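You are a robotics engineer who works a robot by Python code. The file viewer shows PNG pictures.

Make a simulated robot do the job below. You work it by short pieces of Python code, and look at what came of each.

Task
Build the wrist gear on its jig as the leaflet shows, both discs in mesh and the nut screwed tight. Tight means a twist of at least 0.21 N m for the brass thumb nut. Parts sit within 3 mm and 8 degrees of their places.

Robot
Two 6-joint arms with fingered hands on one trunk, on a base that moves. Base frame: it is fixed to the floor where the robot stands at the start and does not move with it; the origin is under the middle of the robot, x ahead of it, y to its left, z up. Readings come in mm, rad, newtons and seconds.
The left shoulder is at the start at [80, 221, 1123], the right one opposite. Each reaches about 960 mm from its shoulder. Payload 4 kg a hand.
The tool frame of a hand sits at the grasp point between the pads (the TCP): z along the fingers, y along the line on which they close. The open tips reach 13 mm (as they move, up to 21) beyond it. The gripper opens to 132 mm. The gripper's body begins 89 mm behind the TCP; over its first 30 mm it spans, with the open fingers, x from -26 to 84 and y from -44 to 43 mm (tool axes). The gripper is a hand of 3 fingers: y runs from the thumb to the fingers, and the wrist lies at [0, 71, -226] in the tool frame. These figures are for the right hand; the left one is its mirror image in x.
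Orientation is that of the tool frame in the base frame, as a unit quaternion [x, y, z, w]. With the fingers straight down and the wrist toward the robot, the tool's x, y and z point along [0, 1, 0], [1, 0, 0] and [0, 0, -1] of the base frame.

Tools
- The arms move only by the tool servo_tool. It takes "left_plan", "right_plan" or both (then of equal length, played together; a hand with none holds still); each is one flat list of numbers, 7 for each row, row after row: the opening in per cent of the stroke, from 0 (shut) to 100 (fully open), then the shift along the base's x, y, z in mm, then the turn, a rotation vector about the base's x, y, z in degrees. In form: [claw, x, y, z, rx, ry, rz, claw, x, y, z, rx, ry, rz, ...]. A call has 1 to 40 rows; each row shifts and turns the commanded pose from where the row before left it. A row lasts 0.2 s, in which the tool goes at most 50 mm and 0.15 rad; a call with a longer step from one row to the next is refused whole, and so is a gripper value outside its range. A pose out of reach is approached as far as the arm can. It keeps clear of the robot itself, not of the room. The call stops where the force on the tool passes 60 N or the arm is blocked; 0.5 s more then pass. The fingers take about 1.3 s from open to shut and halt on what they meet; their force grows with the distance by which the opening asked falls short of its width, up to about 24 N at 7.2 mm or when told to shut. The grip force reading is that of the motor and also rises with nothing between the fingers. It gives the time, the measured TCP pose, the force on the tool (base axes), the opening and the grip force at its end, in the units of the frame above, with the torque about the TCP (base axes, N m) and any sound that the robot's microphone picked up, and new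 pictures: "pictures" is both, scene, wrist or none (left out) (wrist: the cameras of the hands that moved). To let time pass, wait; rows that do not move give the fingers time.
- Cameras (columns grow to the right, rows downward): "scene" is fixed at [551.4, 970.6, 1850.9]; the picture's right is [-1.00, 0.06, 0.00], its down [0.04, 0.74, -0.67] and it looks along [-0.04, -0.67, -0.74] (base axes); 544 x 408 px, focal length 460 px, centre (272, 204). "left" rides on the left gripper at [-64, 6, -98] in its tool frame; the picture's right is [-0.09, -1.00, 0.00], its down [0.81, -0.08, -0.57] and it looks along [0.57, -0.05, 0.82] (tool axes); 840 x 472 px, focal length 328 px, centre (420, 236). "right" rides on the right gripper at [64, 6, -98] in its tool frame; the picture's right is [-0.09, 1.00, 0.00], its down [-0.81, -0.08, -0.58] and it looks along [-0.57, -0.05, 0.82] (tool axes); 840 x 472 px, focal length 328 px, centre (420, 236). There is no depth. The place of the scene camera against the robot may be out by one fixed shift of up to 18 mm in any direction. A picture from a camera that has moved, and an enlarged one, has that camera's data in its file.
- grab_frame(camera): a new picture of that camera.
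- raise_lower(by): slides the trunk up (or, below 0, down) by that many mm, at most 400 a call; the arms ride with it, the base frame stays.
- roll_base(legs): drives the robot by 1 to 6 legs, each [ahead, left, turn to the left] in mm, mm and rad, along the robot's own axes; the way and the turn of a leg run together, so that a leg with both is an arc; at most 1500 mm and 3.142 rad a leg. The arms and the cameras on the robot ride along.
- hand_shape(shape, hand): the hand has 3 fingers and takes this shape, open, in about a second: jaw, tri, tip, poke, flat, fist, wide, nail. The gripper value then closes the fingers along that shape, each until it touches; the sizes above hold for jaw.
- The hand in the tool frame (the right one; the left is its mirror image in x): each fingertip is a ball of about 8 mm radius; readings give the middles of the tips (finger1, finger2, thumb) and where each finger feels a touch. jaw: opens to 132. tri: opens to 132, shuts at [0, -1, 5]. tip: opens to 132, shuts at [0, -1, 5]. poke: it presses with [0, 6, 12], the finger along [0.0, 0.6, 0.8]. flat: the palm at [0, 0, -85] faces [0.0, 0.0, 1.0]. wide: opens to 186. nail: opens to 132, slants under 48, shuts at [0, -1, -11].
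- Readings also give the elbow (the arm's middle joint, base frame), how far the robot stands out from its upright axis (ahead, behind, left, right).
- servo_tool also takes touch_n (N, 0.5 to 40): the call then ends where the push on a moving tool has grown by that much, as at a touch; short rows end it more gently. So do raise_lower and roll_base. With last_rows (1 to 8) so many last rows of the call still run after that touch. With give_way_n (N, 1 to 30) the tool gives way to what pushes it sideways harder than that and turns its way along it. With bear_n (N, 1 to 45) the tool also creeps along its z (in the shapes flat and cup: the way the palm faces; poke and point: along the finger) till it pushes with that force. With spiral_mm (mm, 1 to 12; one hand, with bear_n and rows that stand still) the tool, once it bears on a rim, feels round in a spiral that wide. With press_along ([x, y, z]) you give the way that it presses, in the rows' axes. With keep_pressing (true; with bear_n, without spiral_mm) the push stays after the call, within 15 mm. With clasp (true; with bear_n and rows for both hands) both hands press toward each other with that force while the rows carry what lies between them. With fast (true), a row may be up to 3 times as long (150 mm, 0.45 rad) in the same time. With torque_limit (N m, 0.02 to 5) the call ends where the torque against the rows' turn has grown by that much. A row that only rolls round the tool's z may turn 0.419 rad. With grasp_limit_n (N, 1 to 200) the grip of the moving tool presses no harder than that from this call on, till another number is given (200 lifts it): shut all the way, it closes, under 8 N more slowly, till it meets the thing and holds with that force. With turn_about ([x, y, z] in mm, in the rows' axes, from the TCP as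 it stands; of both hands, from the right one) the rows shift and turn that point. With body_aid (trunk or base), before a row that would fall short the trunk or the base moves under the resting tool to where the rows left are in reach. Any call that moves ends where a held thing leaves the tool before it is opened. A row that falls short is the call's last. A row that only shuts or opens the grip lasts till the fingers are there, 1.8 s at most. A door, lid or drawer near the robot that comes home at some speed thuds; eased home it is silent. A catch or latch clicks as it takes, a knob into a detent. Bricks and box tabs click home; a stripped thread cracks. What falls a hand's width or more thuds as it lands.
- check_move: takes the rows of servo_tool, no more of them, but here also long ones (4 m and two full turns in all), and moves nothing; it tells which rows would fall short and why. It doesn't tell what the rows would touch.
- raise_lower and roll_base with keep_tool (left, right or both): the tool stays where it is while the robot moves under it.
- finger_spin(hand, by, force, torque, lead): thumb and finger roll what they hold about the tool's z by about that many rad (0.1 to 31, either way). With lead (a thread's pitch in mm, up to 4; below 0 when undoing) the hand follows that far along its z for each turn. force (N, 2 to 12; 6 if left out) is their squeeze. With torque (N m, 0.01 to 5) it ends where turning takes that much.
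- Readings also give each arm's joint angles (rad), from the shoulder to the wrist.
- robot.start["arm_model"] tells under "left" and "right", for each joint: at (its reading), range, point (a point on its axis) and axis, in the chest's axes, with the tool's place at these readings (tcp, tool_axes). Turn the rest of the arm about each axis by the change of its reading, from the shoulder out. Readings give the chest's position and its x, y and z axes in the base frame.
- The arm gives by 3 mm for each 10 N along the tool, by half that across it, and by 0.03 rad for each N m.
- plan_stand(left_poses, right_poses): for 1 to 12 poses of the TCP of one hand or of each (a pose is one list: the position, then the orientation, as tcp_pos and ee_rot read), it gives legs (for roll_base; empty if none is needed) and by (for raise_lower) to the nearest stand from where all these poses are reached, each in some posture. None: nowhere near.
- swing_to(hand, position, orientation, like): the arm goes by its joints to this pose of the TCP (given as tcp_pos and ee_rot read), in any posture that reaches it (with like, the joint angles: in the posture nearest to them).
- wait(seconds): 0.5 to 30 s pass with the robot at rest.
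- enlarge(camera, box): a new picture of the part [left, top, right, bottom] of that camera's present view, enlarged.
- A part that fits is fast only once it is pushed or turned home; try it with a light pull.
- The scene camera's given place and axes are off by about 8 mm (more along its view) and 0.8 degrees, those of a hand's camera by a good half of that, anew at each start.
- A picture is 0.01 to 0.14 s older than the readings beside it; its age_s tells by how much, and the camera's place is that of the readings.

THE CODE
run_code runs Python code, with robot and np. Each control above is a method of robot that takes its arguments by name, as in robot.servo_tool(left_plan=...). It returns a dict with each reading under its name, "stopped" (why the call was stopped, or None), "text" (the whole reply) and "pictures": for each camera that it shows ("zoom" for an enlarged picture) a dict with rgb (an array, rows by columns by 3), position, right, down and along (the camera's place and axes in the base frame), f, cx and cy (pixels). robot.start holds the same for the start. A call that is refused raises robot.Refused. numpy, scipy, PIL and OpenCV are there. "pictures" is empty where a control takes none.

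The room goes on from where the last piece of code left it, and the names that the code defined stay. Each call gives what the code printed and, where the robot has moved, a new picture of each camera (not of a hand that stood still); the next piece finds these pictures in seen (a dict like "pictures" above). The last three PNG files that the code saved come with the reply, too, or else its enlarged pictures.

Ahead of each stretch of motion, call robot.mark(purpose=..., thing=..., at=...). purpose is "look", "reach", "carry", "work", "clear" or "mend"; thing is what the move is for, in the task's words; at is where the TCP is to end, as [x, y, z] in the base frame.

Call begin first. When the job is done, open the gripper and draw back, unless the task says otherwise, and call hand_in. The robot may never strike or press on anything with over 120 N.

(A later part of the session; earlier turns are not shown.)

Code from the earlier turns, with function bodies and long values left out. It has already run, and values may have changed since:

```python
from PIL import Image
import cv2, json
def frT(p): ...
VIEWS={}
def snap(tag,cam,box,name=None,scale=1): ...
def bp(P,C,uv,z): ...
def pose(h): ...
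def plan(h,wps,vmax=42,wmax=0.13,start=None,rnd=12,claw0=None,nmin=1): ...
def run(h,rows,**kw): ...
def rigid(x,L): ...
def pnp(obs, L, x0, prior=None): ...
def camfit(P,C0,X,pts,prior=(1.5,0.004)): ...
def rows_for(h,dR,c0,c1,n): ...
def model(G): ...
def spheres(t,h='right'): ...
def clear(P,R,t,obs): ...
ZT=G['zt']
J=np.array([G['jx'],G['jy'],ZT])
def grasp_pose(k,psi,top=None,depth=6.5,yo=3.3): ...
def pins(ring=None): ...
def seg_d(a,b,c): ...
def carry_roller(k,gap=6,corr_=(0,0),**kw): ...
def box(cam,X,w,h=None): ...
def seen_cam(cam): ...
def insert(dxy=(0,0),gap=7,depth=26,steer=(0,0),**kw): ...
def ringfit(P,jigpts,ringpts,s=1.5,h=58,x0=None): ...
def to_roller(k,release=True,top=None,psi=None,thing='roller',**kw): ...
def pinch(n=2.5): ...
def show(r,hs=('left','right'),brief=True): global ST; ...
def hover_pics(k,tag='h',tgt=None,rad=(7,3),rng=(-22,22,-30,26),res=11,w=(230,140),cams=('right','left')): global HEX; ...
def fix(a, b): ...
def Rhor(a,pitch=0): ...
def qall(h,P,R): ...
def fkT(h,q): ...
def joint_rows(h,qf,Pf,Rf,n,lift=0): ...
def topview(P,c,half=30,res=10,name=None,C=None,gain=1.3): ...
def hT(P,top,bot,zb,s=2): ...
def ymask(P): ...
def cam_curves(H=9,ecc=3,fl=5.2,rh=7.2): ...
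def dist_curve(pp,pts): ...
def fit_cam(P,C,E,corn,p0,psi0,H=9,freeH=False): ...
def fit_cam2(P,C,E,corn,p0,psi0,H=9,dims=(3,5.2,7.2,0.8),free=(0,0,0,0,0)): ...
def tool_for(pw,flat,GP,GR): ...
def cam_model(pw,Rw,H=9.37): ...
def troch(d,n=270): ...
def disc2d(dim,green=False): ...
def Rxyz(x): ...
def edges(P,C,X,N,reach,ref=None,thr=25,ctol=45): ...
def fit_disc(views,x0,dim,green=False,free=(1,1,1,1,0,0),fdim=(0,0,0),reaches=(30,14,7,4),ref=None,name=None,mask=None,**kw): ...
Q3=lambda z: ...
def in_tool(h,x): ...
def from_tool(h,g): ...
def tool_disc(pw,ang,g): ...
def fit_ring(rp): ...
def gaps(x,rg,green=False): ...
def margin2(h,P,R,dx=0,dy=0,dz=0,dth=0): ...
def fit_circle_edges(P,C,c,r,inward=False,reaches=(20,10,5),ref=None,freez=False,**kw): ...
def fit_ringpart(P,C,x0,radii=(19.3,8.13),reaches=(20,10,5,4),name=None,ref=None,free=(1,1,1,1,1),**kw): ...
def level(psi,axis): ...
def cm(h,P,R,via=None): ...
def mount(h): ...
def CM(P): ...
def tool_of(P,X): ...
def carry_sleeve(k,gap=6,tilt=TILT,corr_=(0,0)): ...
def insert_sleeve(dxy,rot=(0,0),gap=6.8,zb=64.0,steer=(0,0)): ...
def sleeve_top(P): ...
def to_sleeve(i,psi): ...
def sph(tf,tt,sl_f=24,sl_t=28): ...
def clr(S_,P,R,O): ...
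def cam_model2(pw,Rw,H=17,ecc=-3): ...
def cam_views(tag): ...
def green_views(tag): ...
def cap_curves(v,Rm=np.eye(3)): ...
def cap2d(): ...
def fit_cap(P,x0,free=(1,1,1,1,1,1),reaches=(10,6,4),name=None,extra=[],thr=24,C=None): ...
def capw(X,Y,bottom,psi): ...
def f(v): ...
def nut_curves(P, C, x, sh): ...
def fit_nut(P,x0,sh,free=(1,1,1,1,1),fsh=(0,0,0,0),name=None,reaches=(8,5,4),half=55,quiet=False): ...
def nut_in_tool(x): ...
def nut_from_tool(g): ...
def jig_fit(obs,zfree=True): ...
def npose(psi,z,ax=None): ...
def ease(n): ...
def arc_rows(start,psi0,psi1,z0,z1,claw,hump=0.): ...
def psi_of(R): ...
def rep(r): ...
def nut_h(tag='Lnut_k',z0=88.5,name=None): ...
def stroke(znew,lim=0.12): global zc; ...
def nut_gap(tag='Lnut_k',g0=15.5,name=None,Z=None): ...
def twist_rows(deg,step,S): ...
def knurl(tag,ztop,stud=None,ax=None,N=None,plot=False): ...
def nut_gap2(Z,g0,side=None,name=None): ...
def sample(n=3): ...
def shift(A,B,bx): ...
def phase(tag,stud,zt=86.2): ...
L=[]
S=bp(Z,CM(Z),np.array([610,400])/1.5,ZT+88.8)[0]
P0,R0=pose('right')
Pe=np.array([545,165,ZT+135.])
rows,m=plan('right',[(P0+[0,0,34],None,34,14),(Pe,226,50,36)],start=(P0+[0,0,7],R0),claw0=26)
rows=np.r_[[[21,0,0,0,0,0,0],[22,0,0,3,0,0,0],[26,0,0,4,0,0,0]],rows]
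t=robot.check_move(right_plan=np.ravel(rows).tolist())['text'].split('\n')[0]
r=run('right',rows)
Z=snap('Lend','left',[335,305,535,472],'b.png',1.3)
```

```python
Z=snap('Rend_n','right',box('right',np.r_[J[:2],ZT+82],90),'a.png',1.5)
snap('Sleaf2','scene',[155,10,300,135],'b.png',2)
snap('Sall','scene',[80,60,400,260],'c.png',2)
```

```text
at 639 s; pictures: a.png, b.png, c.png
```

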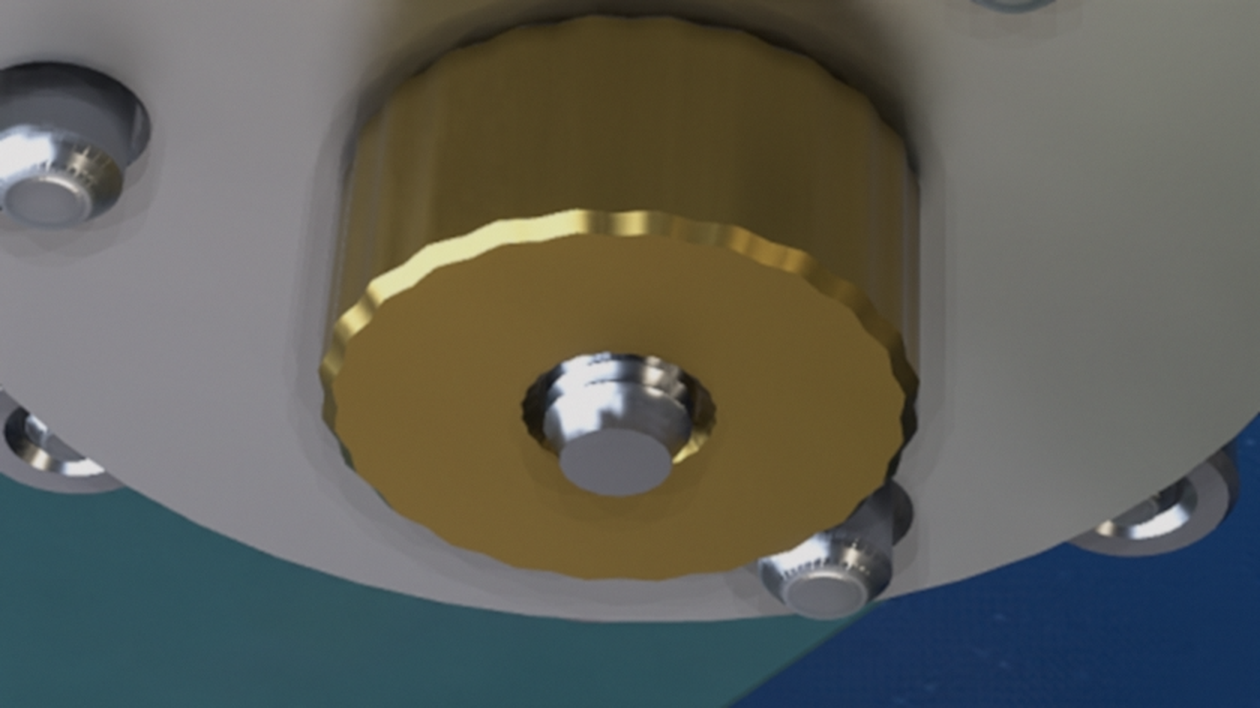

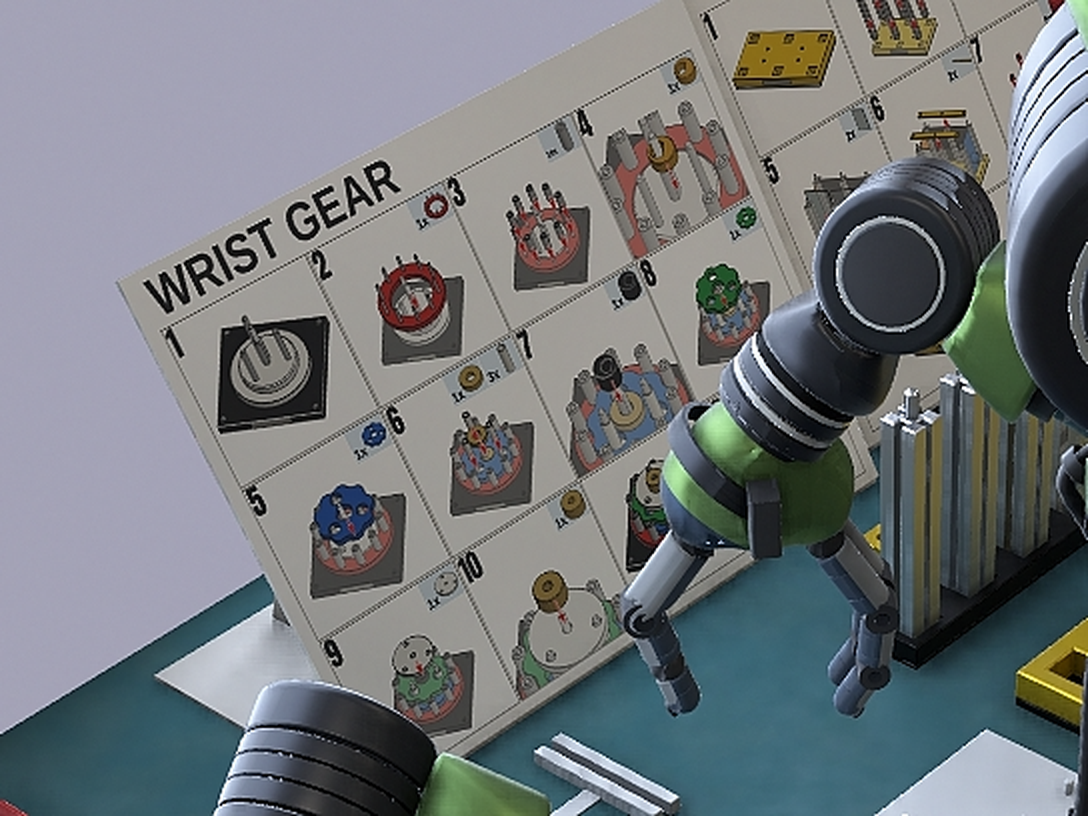

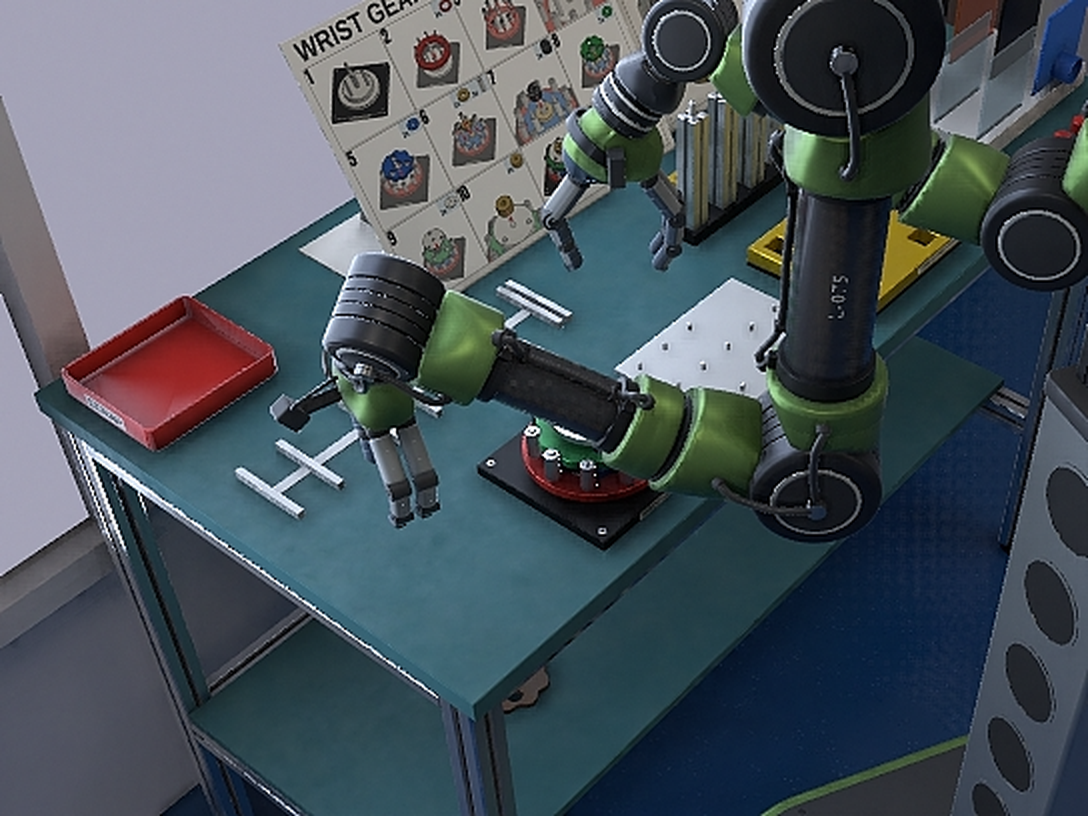

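```python
print(phase('Rend_n',(616,462)), 'tightened state: 1.2 to 2.2; before the last grip: 5.2 to 5.8')
```

```text
(np.float64(3.0), np.float64(0.364)) tightened state: 1.2 to 2.2; before the last grip: 5.2 to 5.8
at 639 s; pictures: none, as the robot has not moved
```

Request:
hand_in()

```text
Handed in.
```

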